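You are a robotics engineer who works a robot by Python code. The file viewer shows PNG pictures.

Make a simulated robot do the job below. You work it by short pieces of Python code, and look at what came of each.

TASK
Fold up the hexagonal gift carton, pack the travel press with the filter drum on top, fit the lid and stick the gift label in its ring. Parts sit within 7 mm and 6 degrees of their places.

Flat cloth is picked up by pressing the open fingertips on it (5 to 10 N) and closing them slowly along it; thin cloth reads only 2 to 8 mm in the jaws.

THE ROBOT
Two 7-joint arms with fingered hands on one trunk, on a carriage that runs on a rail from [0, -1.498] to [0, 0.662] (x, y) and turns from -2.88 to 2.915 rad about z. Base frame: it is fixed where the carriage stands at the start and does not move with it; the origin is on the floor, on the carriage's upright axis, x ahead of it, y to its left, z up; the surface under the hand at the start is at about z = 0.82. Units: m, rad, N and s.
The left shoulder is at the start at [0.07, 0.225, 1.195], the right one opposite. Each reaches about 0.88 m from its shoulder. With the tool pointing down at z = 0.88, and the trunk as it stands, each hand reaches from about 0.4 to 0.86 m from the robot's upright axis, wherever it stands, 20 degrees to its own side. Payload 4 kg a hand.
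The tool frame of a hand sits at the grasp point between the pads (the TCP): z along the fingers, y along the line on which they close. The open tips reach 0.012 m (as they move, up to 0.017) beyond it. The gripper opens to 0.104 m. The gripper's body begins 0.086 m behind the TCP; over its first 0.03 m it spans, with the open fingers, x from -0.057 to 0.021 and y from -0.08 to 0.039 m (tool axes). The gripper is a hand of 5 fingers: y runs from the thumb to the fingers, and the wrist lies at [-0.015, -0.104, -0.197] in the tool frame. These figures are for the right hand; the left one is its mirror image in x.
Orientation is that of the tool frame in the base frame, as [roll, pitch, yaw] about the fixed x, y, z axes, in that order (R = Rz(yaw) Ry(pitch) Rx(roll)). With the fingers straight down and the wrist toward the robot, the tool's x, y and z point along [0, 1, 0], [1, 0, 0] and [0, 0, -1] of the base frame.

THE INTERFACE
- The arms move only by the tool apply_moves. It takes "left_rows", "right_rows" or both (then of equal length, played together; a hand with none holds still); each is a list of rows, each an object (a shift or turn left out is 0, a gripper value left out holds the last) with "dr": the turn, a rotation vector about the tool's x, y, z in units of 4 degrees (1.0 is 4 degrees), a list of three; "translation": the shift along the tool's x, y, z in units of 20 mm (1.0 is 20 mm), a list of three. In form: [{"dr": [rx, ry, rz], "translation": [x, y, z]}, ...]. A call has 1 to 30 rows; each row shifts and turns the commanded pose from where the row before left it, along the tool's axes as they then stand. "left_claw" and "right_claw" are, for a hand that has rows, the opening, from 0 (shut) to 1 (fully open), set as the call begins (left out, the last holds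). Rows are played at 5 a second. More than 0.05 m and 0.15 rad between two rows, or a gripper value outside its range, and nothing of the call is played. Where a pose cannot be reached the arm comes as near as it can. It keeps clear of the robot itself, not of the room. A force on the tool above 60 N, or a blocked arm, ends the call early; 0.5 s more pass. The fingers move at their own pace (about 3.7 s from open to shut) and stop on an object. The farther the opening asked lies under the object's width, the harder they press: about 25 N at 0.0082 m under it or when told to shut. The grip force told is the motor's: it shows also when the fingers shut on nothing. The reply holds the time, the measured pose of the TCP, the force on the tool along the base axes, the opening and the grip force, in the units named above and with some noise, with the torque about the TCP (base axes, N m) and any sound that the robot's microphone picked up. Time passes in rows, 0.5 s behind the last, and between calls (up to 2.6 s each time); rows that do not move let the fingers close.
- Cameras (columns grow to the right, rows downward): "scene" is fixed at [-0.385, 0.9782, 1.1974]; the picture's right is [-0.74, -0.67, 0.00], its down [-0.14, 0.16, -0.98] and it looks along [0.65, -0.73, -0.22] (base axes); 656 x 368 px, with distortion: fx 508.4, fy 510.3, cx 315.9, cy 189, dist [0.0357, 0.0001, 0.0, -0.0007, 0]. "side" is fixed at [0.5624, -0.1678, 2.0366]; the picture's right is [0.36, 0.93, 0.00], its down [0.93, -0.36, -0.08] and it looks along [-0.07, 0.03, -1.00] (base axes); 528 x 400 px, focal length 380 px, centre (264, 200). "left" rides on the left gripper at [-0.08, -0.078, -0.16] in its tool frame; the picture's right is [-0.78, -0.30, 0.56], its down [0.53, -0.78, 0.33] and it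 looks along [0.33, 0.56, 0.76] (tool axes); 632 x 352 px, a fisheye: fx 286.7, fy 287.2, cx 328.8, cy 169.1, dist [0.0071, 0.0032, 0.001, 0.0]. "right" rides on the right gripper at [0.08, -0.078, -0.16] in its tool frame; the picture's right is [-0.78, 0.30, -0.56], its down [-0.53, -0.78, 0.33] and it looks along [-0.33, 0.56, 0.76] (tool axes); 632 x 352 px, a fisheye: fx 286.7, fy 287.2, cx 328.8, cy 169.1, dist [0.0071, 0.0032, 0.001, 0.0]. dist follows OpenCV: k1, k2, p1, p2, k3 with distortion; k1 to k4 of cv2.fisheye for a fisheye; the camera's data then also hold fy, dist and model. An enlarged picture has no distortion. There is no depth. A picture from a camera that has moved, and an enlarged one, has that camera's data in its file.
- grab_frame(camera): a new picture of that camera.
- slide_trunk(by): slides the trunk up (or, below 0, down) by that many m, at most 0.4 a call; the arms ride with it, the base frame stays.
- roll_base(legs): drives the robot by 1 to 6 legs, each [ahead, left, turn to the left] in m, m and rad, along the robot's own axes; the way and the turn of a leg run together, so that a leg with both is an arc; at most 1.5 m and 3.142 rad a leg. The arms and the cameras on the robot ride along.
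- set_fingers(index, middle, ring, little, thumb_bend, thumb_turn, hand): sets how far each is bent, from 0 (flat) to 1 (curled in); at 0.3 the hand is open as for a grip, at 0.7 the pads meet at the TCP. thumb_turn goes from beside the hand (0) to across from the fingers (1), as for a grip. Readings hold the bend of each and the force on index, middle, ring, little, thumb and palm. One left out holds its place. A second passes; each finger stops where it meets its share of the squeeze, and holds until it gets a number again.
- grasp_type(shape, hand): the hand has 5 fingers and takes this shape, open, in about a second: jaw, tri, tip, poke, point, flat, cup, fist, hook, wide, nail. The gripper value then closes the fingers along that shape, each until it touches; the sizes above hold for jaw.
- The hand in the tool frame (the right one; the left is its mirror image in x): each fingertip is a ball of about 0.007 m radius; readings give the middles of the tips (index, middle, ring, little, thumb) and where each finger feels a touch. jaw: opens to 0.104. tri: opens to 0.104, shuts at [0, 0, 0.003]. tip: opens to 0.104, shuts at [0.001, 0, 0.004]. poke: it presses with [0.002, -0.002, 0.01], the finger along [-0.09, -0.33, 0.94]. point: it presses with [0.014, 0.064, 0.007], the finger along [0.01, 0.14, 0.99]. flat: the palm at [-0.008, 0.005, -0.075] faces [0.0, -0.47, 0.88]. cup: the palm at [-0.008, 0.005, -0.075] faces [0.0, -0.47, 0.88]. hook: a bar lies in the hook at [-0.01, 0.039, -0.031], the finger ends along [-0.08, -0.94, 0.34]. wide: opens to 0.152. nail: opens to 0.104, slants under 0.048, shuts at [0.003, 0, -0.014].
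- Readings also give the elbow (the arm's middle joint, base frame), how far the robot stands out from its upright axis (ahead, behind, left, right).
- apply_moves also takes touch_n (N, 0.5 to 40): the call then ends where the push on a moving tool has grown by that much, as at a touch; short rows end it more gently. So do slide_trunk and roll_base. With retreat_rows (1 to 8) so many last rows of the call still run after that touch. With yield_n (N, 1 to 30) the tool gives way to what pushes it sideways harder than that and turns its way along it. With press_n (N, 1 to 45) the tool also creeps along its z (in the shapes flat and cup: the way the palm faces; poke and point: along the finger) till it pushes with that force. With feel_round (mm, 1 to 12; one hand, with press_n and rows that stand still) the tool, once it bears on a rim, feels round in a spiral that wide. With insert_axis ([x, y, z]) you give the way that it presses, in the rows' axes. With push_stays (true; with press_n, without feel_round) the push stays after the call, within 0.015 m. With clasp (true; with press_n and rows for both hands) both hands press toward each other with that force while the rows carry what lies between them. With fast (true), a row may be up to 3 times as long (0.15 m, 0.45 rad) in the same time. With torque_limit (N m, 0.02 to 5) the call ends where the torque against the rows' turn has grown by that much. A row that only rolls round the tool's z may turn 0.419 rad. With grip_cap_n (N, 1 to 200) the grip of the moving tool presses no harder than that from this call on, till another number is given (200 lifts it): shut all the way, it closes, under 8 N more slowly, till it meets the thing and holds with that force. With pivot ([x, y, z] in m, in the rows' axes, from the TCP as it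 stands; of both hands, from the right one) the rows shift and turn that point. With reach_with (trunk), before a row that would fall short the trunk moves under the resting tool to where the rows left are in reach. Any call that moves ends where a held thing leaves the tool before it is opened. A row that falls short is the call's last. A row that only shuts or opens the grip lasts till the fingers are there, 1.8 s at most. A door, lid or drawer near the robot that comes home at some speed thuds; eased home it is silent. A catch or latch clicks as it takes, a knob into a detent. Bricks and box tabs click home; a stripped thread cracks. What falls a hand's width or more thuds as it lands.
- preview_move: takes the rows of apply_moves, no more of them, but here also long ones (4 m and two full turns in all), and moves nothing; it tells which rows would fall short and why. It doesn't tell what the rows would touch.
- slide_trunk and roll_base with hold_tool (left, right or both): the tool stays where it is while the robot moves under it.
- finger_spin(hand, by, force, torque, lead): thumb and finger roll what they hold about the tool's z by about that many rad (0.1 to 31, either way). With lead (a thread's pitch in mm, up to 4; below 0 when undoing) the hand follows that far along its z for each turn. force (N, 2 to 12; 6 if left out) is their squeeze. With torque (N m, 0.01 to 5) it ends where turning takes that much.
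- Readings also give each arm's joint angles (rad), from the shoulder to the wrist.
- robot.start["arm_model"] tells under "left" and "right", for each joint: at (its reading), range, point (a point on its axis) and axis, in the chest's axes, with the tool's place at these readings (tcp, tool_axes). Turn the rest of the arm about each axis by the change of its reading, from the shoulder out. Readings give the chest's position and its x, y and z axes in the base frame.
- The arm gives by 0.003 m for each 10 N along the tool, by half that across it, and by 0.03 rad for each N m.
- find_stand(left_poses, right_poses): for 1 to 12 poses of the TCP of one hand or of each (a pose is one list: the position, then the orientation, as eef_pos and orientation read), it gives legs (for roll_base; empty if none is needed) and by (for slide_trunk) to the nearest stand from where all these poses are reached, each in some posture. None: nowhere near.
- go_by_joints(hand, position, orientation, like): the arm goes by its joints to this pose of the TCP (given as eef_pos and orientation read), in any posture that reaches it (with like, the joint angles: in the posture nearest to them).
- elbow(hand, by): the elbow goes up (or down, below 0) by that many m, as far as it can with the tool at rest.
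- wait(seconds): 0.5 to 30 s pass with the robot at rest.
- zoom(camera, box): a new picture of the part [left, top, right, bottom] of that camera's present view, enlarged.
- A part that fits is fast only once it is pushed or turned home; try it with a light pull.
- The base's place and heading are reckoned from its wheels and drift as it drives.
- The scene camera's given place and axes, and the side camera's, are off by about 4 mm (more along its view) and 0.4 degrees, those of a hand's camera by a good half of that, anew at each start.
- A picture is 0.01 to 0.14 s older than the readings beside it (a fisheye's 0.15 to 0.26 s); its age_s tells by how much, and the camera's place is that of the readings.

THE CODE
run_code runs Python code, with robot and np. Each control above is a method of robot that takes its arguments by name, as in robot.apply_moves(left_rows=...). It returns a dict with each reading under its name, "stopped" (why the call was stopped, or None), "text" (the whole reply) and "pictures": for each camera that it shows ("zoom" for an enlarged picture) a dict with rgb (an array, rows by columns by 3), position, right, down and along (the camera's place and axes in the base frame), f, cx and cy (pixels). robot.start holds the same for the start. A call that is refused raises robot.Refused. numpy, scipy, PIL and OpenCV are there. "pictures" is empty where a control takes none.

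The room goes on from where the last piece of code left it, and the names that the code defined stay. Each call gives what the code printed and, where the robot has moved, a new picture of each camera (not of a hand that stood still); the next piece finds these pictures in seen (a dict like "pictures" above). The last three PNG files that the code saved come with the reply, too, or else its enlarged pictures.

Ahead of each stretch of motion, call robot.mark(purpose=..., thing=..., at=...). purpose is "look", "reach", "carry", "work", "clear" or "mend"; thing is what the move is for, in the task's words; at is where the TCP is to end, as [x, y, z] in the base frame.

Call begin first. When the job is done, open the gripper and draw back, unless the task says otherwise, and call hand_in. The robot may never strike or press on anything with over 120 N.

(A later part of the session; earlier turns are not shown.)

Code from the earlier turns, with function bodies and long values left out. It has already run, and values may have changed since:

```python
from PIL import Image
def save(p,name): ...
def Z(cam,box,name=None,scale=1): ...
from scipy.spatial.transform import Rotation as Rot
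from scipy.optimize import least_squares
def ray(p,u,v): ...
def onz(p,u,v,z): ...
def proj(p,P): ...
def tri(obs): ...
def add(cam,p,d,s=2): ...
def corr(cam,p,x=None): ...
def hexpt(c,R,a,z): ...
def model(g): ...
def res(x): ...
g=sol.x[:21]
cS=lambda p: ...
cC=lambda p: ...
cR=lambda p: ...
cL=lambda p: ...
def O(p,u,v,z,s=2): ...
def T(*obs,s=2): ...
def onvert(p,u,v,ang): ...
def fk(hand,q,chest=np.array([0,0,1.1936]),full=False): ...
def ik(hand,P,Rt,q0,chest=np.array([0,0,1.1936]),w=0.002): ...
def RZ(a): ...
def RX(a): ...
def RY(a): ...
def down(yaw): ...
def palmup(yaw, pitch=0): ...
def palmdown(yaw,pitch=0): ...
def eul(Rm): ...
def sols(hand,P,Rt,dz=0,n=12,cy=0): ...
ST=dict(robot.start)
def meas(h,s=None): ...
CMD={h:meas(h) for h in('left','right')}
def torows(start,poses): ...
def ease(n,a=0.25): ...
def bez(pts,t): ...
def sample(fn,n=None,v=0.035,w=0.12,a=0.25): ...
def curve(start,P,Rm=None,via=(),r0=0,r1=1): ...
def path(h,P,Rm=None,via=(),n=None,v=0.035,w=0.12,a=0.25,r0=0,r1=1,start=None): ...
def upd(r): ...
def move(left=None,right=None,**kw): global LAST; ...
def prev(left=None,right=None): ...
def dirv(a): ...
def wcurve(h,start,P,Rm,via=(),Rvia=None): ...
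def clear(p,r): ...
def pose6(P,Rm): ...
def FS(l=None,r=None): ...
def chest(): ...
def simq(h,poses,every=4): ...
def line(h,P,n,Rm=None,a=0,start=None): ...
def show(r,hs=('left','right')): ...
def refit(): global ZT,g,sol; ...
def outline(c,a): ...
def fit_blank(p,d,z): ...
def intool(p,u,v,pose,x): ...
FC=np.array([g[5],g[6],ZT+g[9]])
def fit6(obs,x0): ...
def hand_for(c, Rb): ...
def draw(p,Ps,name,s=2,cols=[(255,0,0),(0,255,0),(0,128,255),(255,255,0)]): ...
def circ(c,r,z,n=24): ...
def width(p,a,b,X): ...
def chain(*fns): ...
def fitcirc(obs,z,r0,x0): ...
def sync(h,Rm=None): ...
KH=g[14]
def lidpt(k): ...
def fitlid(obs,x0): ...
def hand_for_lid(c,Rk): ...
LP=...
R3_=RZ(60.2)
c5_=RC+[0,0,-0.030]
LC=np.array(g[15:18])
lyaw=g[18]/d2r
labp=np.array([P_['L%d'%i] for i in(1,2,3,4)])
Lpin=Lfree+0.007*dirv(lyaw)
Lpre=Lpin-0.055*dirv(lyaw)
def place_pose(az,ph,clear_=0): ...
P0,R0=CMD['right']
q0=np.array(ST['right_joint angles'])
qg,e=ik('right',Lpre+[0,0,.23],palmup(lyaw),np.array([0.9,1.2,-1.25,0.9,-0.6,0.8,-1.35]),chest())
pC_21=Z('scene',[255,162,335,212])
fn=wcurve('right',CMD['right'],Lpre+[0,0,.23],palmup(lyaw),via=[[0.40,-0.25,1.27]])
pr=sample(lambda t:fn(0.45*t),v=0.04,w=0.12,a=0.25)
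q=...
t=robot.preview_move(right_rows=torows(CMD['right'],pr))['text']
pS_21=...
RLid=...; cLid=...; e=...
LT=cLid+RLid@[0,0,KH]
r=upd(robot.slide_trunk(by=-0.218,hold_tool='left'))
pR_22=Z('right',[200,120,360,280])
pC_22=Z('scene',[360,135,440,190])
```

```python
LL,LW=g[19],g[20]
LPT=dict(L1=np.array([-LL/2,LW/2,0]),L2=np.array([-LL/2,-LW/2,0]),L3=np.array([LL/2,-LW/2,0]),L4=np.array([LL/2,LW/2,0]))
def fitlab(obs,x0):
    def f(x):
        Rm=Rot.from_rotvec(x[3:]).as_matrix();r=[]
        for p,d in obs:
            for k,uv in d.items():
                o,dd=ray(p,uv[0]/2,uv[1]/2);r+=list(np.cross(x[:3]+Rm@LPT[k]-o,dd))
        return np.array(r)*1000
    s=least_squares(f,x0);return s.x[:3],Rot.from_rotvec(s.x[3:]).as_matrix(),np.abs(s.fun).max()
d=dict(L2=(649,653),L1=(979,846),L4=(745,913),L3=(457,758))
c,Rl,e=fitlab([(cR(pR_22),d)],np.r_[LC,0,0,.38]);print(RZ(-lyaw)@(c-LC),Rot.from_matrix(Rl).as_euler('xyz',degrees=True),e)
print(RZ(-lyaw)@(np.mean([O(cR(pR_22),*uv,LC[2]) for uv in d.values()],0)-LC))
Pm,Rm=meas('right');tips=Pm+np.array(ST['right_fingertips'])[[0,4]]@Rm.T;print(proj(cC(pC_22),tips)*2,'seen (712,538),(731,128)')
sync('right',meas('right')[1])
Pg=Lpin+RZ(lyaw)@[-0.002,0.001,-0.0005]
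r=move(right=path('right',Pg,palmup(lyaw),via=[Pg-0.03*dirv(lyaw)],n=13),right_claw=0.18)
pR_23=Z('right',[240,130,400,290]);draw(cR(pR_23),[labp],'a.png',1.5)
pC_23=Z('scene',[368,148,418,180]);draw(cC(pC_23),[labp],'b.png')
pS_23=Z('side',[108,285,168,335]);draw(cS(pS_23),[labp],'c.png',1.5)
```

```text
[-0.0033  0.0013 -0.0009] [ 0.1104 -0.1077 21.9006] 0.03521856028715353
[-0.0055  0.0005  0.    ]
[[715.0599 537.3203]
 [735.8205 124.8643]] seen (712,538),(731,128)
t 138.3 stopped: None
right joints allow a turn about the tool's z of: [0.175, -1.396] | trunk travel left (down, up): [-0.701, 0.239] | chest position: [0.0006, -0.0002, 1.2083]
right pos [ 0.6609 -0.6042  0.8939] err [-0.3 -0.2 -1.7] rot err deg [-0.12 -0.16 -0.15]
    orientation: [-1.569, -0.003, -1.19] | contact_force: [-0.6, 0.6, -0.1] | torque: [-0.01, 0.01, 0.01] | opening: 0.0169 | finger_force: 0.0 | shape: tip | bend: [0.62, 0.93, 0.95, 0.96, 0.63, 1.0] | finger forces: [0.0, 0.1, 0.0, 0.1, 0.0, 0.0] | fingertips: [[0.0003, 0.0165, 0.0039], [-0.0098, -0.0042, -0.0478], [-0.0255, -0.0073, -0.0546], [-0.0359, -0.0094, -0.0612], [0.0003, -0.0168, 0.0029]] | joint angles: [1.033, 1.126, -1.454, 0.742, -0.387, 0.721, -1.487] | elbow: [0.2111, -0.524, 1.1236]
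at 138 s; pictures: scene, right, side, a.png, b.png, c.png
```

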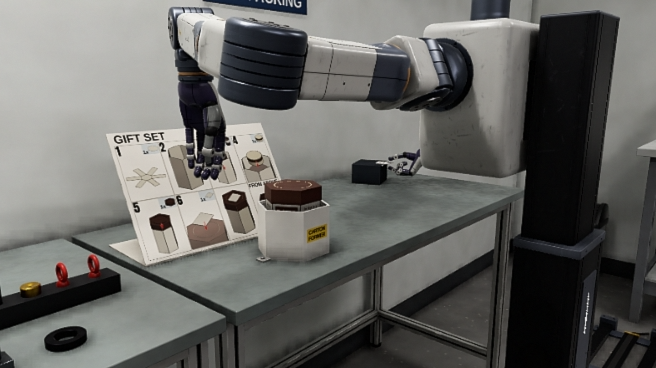

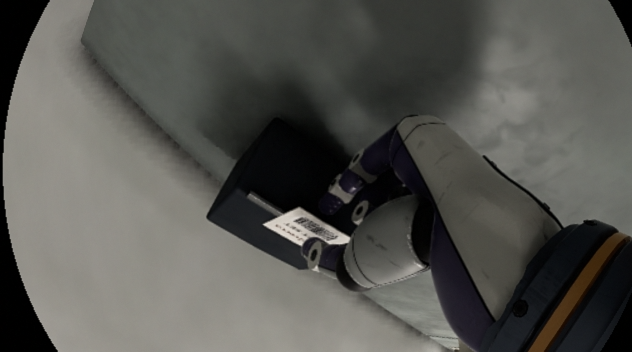

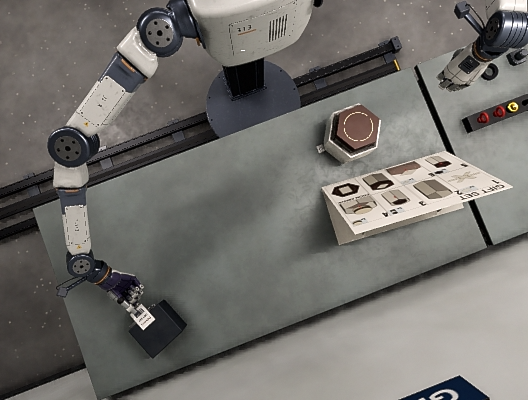

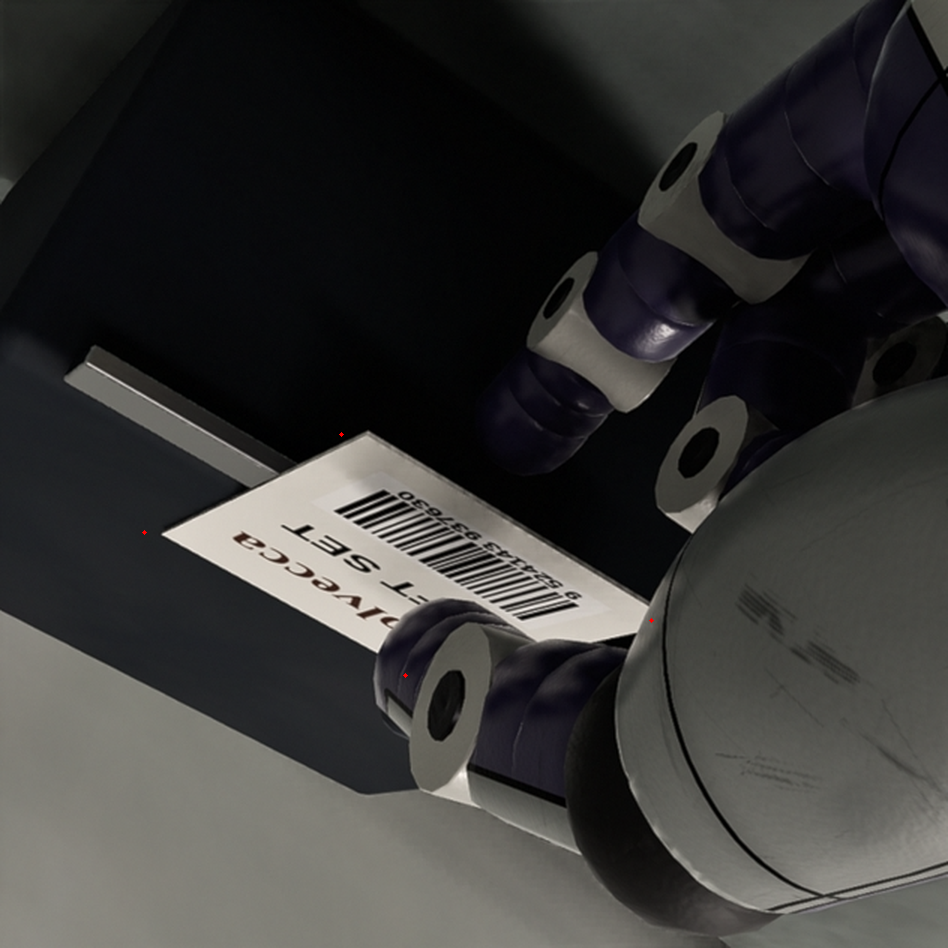

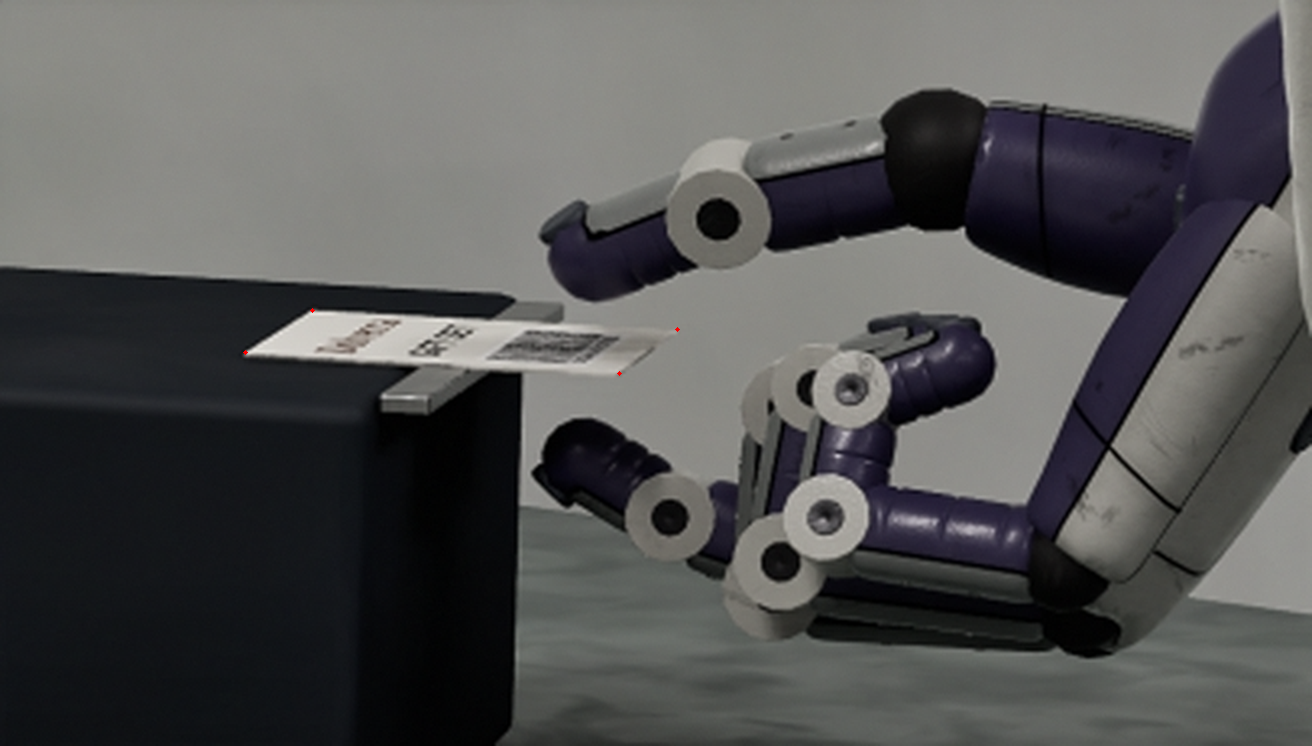

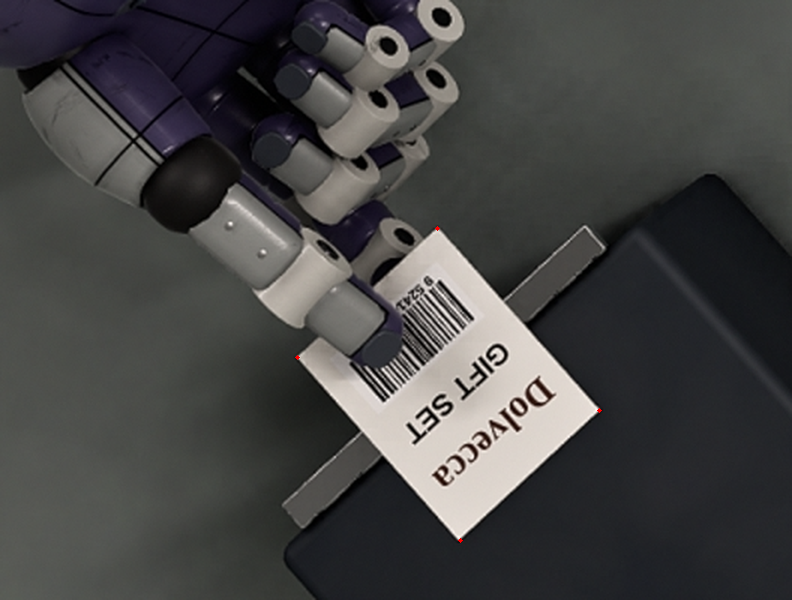

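```python
P0,R0=CMD['right'];P1=P0+[0,0,0.0016]
r=move(right=[(P1,R0)]*3,right_claw=0,grip_cap_n=8)
pR_23=Z('right',[240,130,400,290]);draw(cR(pR_23),[labp],'a.png',1.5)
pC_23=Z('scene',[368,148,418,180]);draw(cC(pC_23),[labp],'b.png')
```

```text
t 139.4 stopped: None
right joints allow a turn about the tool's z of: [0.349, -1.396] | trunk travel left (down, up): [-0.701, 0.239] | chest position: [0.0006, -0.0003, 1.2083]
right pos [ 0.6606 -0.6023  0.8961] err [-0.6  1.7 -1.1] rot err deg [-0.14 -0.11 -0.21]
    orientation: [-1.57, -0.003, -1.191] | contact_force: [0.3, -0.1, 0.2] | mean force: [0.36, -0.02, 0.07] | torque: [0.0, 0.01, 0.03] | opening: 0.0 | finger_force: 7.9 | shape: tip | bend: [0.67, 0.93, 0.95, 0.96, 0.7, 1.0] | finger forces: [1.9, 0.0, 0.1, 0.1, 1.4, 0.1] | fingertips: [[0.0013, 0.0051, 0.0048], [-0.0098, -0.0042, -0.0478], [-0.0255, -0.0073, -0.0546], [-0.0359, -0.0094, -0.0612], [0.0004, -0.0089, 0.0033]] | touch: [[0.0026, 0.0004, 0.0052], -, -, -, [-0.0002, -0.0014, 0.002]] | joint angles: [1.038, 1.129, -1.457, 0.749, -0.393, 0.719, -1.478] | elbow: [0.2124, -0.5248, 1.1273]
at 139 s; pictures: scene, right, side, a.png, b.png
```

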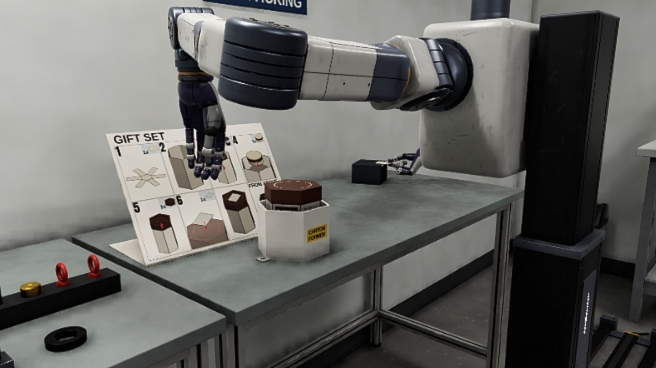

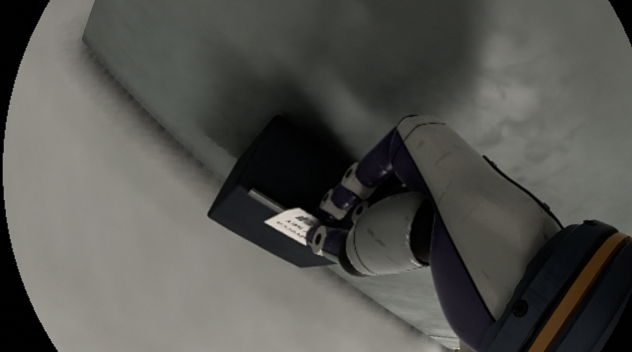

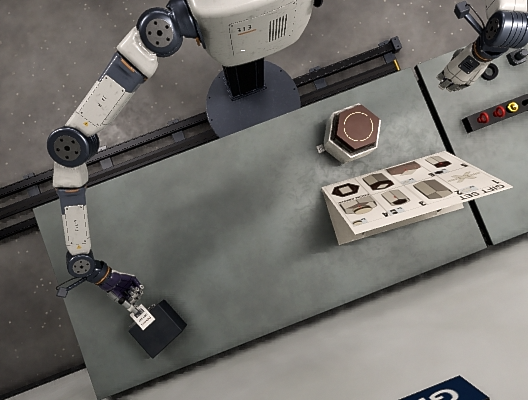

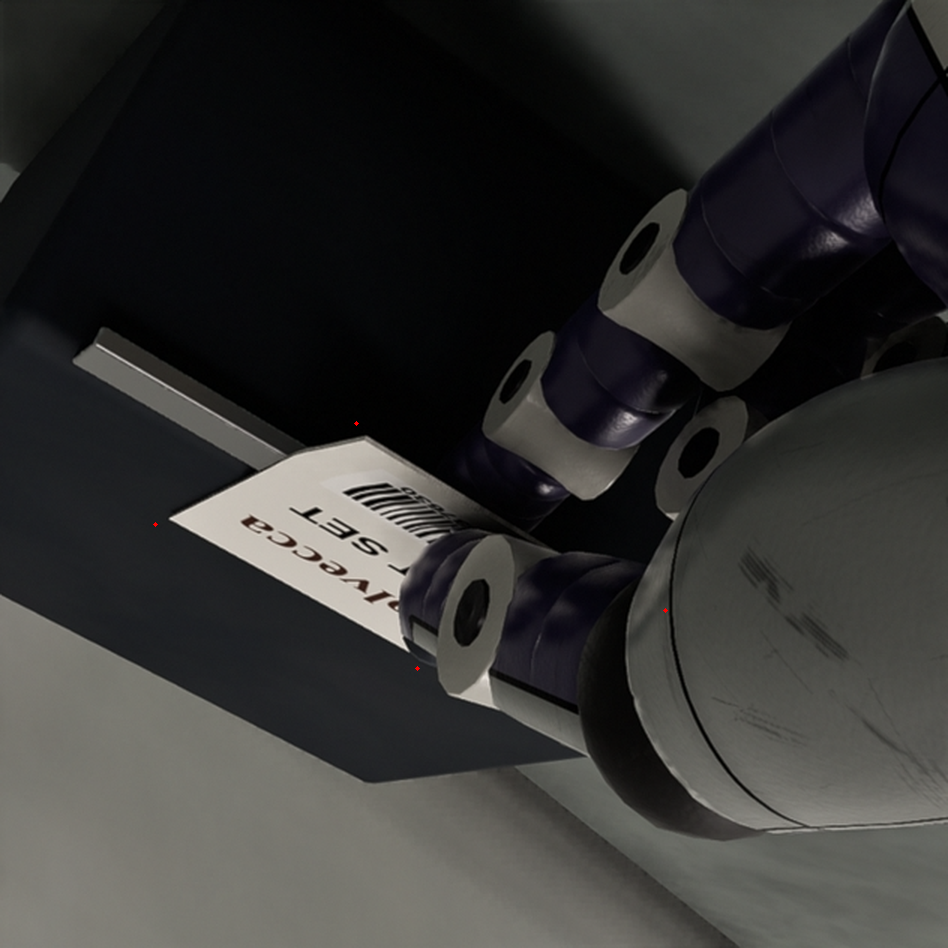

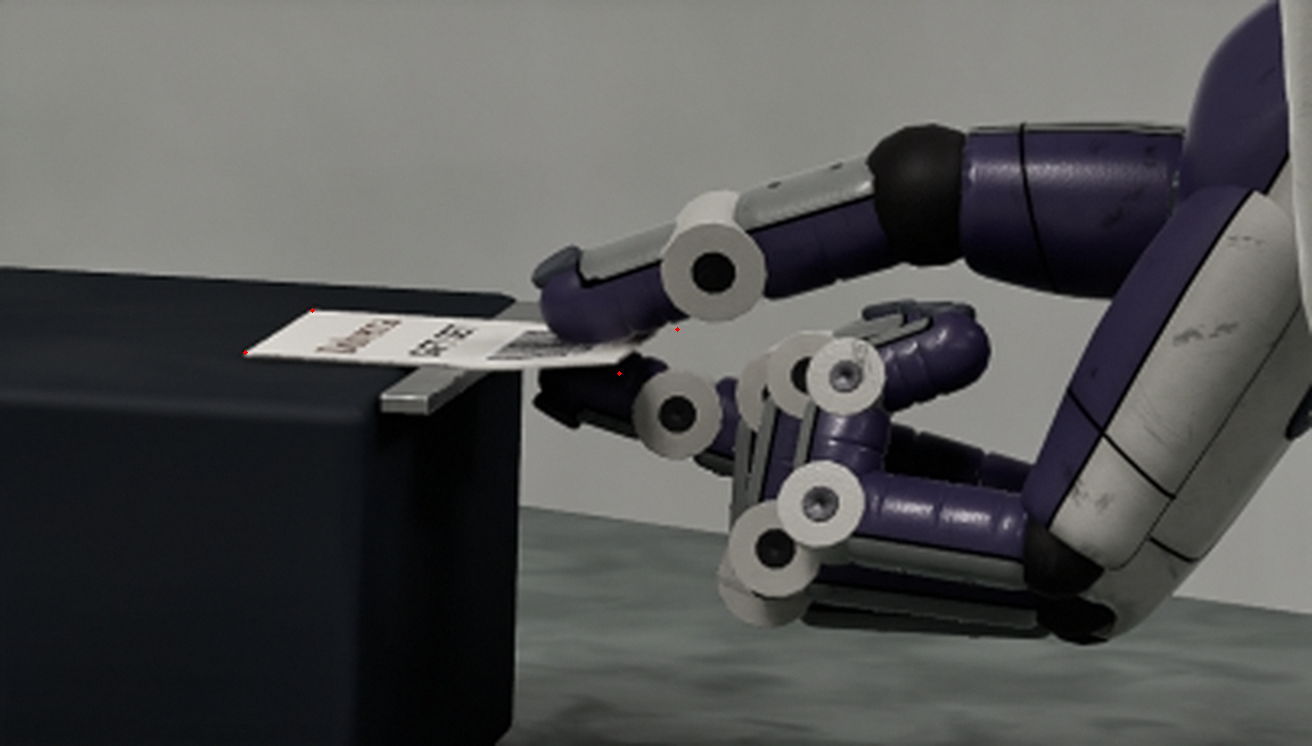

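```python
r=move(right=[CMD['right']]*3,right_claw=0,grip_cap_n=16)
pC_23=Z('scene',[368,148,418,180]);draw(cC(pC_23),[labp],'b.png')
```

```text
t 140.4 stopped: None
right joints allow a turn about the tool's z of: [0.349, -1.396] | trunk travel left (down, up): [-0.701, 0.239] | chest position: [0.0008, 0.0, 1.2083]
right pos [ 0.6617 -0.6006  0.896 ] err [ 0.5  3.4 -1.2] rot err deg [-0.04 -0.06  0.02]
    orientation: [-1.57, -0.001, -1.187] | contact_force: [0.2, 2.0, 0.2] | mean force: [0.89, 0.62, -0.13] | torque: [0.01, 0.03, 0.04] | opening: 0.0 | finger_force: 15.5 | shape: tip | bend: [0.7, 0.99, 1.0, 1.0, 0.71, 1.0] | finger forces: [14.1, 0.1, 0.0, 0.0, 13.8, 0.0] | fingertips: [[0.0018, 0.0031, 0.004], [-0.0093, -0.0025, -0.056], [-0.025, -0.0065, -0.0623], [-0.036, -0.0073, -0.069], [0.0, -0.005, 0.0027]] | touch: [[0.0017, -0.0008, 0.0038], -, -, -, [-0.0006, -0.001, 0.0031]] | joint angles: [1.038, 1.127, -1.457, 0.747, -0.393, 0.721, -1.48] | elbow: [0.2114, -0.5239, 1.1239]
at 140 s; pictures: scene, right, side, b.png
```

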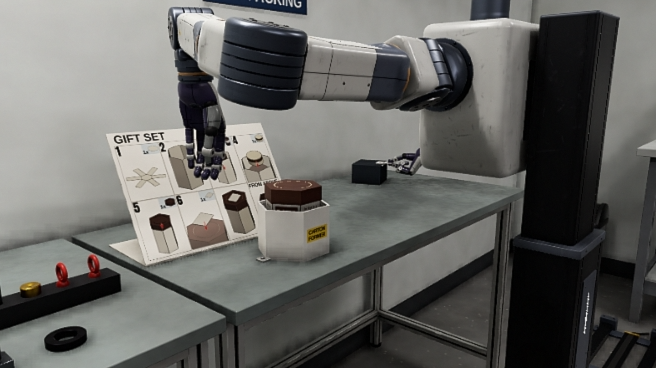

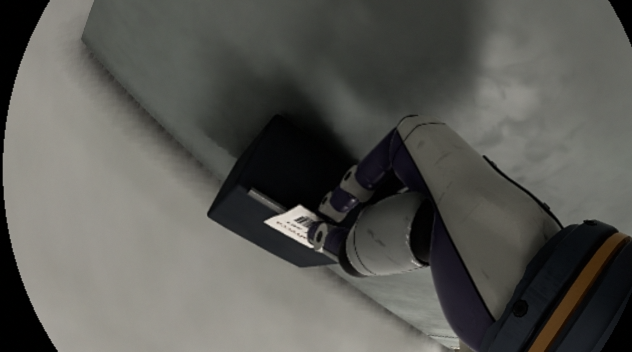

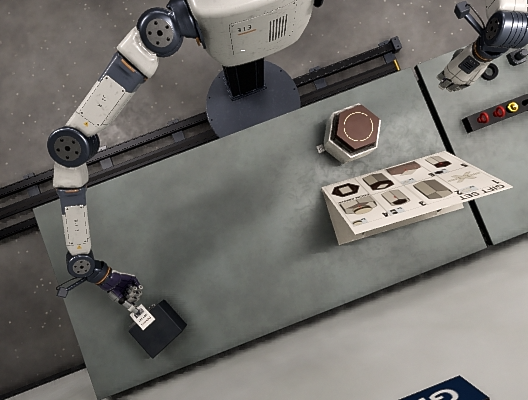

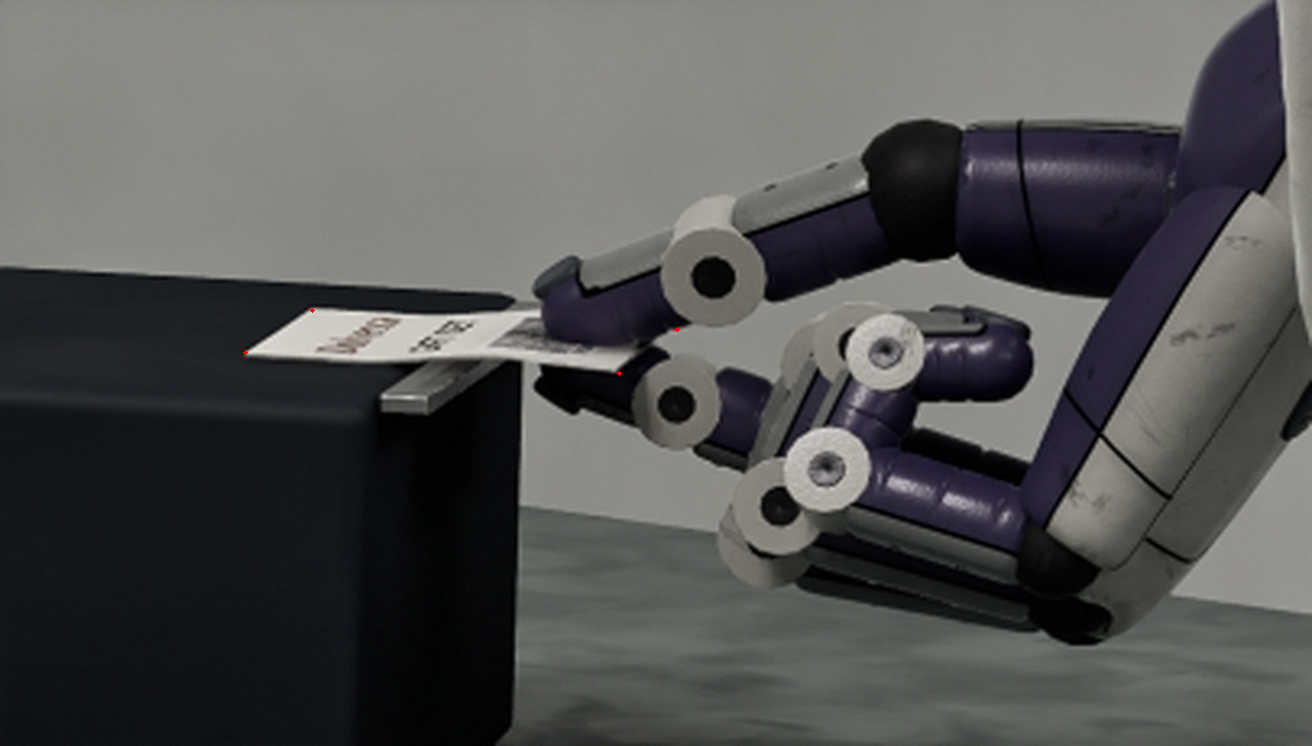

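```python
P0,R0=CMD['right']
robot.mark(purpose='carry',thing='gift label',at=(LT+[-.01,-.015,.022]).tolist())
r=move(right=path('right',P0+[0,0,0.03]-0.015*dirv(lyaw),via=[P0+[0,0,0.014]-0.002*dirv(lyaw)],n=9,a=0.1),touch_n=8)
pC_24=Z('scene',[368,140,418,174]);draw(cC(pC_24),[labp],'b.png')
pR_24=Z('right',[240,130,400,290],'a.png',2)
pS_24=Z('side',[102,280,168,335],'c.png',2)
```

```text
t 142.6 stopped: None
right joints allow a turn about the tool's z of: [0.349, -1.222] | trunk travel left (down, up): [-0.701, 0.239] | chest position: [0.0005, -0.0002, 1.2083]
right pos [ 0.6469 -0.6077  0.9258] err [-0.3  1.9 -1.4] rot err deg [-0.09 -0.09 -0.09]
    orientation: [-1.57, -0.002, -1.189] | contact_force: [-0.6, 0.5, 0.2] | torque: [0.02, -0.01, 0.0] | opening: 0.0 | finger_force: 15.9 | shape: tip | bend: [0.7, 1.0, 1.0, 1.0, 0.7, 1.0] | finger forces: [14.5, 0.0, 0.0, 0.0, 14.6, 0.0] | fingertips: [[0.0028, 0.0032, 0.0032], [-0.0092, -0.0026, -0.0581], [-0.026, -0.0053, -0.0652], [-0.0366, -0.0058, -0.0702], [0.0009, -0.0056, 0.0017]] | touch: [[0.0016, -0.0007, 0.0031], -, -, -, [0.0005, -0.0012, 0.003]] | joint angles: [1.084, 1.225, -1.473, 0.873, -0.445, 0.707, -1.407] | elbow: [0.1893, -0.5373, 1.1478]
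at 143 s; pictures: scene, right, side, b.png, a.png, c.png
```

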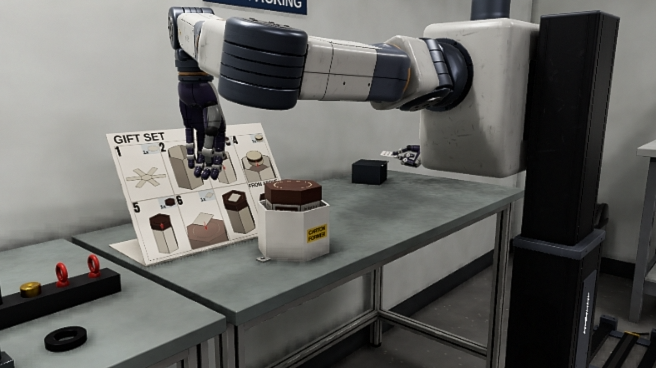

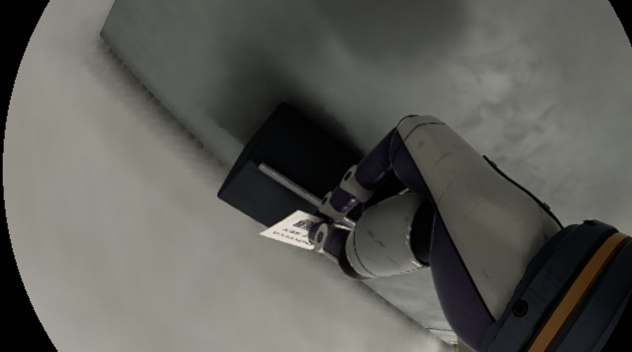

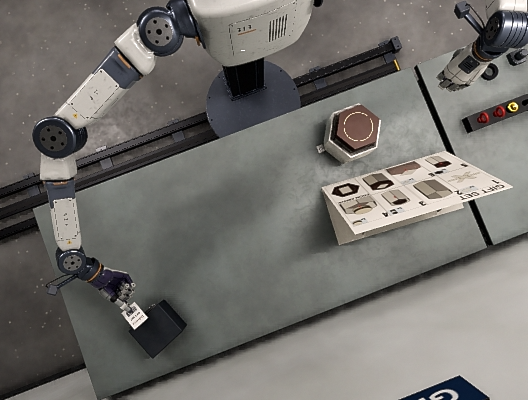

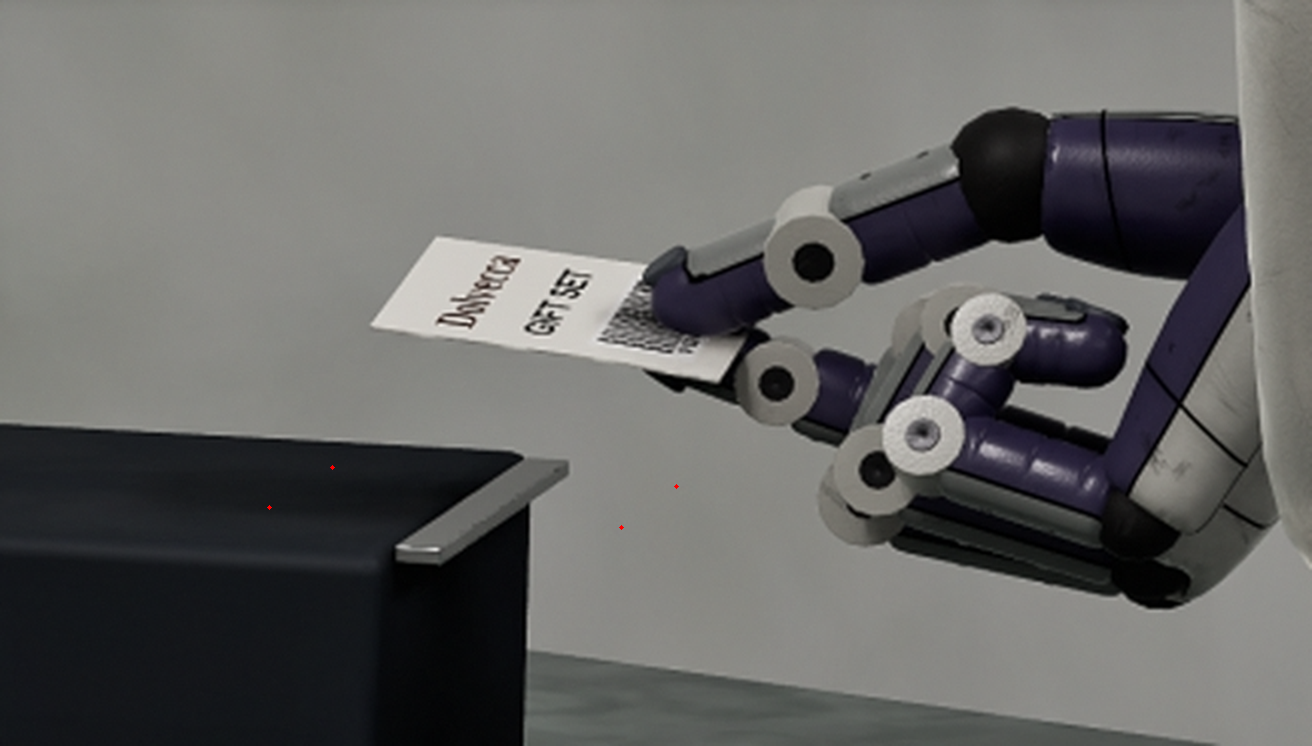

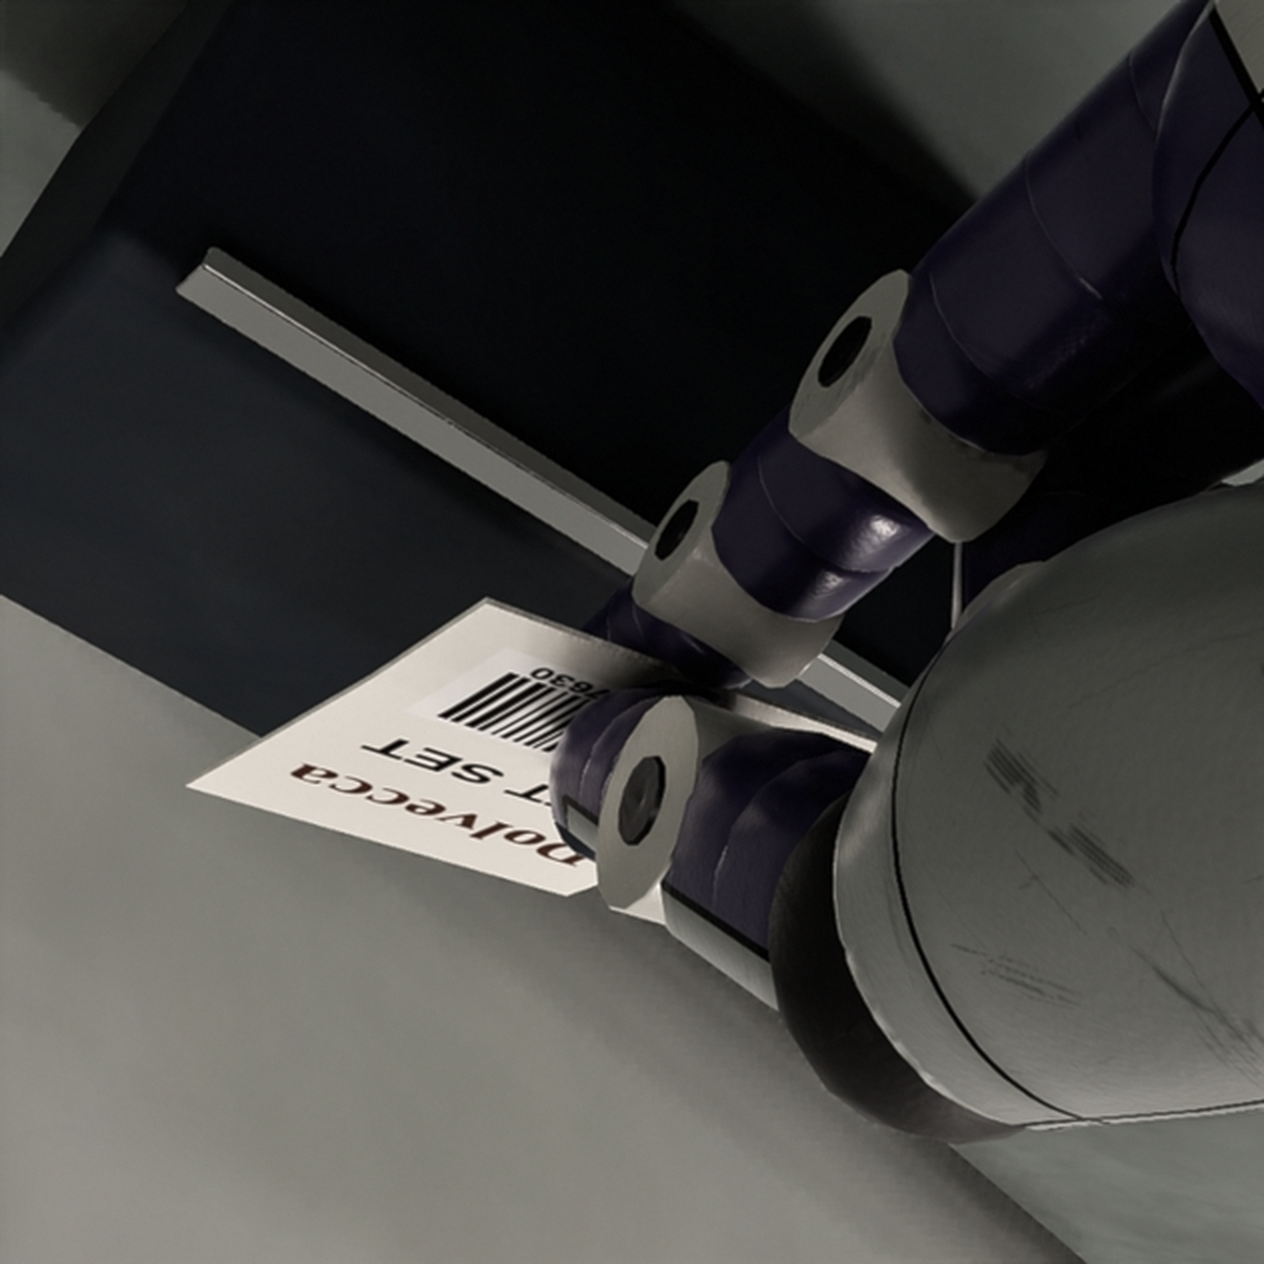

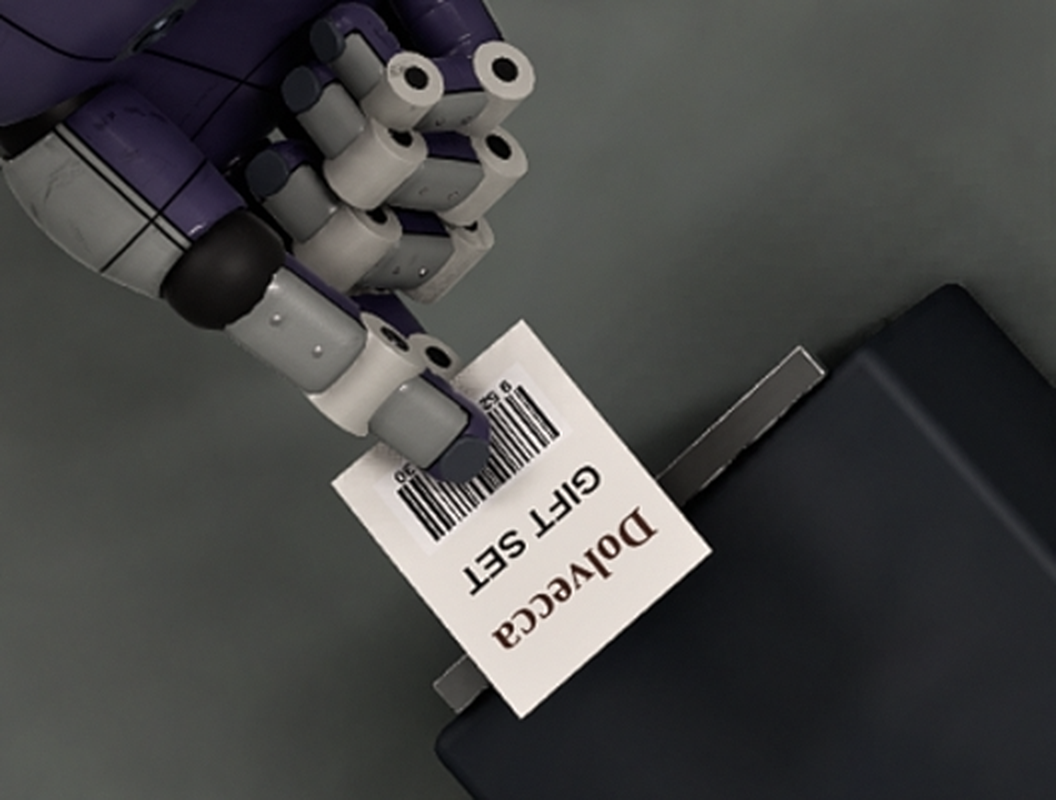

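```python
P,Rm=meas('right');print(P,Rm.round(3),CMD['right'][0])
x0=np.r_[P+Rm[:,2]*0.02,Rot.from_matrix(RZ(22)).as_rotvec()]
oC=(cC(pC_24),{'L4':(371,325),'L3':(437,237),'L1':(719,381)})
oS=(cS(pS_24),{'L1':(521,319),'L2':(331,483),'L3':(521,718),'L4':(712,551)})
oR=(cR(pR_24),{'L2':(487,601),'L3':(187,786),'L4':(568,895)})
for obs in ([oC,oS],[oC,oS,oR]):
    c,Rl,e=fitlab(obs,x0);print(c,Rot.from_matrix(Rl).as_euler('xyz',degrees=True),e,' in tool',Rm.T@(c-P),(Rm.T@Rl).round(3))
for nm,p in (('scene',cC(robot.grab_frame(camera='scene')['pictures']['scene'])),('side',cS(robot.grab_frame(camera='side')['pictures']['side']))):
    print(nm,proj(p,np.array([c])) if True else 0)
    Image.fromarray(p['rgb']).resize((p['rgb'].shape[1]*2,p['rgb'].shape[0]*2),Image.LANCZOS).save(nm+'.png')
p=robot.grab_frame(camera='right')['pictures']['right']
Image.fromarray(p['rgb']).resize((p['rgb'].shape[1]*2,p['rgb'].shape[0]*2),Image.LANCZOS).save('right.png')
```

```text
[ 0.6469 -0.6077  0.9258] [[ 0.373  0.001  0.928]
 [-0.928 -0.002  0.373]
 [ 0.002 -1.     0.001]] [ 0.6472 -0.6096  0.9272]
[ 0.6696 -0.6026  0.9294] [-11.5971  -6.1739  21.8847] 0.38639589150379905  in tool [ 0.0037 -0.0036  0.023 ] [[ 0.    -0.98  -0.199]
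 [-0.107  0.198 -0.974]
 [ 0.994  0.021 -0.105]]
[ 0.6688 -0.602   0.9287] [-11.0041  -6.1003  22.025 ] 1.7240989051902216  in tool [ 0.0029 -0.0029  0.0225] [[-0.002 -0.982 -0.189]
 [-0.105  0.188 -0.977]
 [ 0.994  0.018 -0.104]]
scene [[389.5413 154.2298]]
side [[134.7648 315.1356]]
at 143 s; pictures: scene.png, side.png, right.png
```

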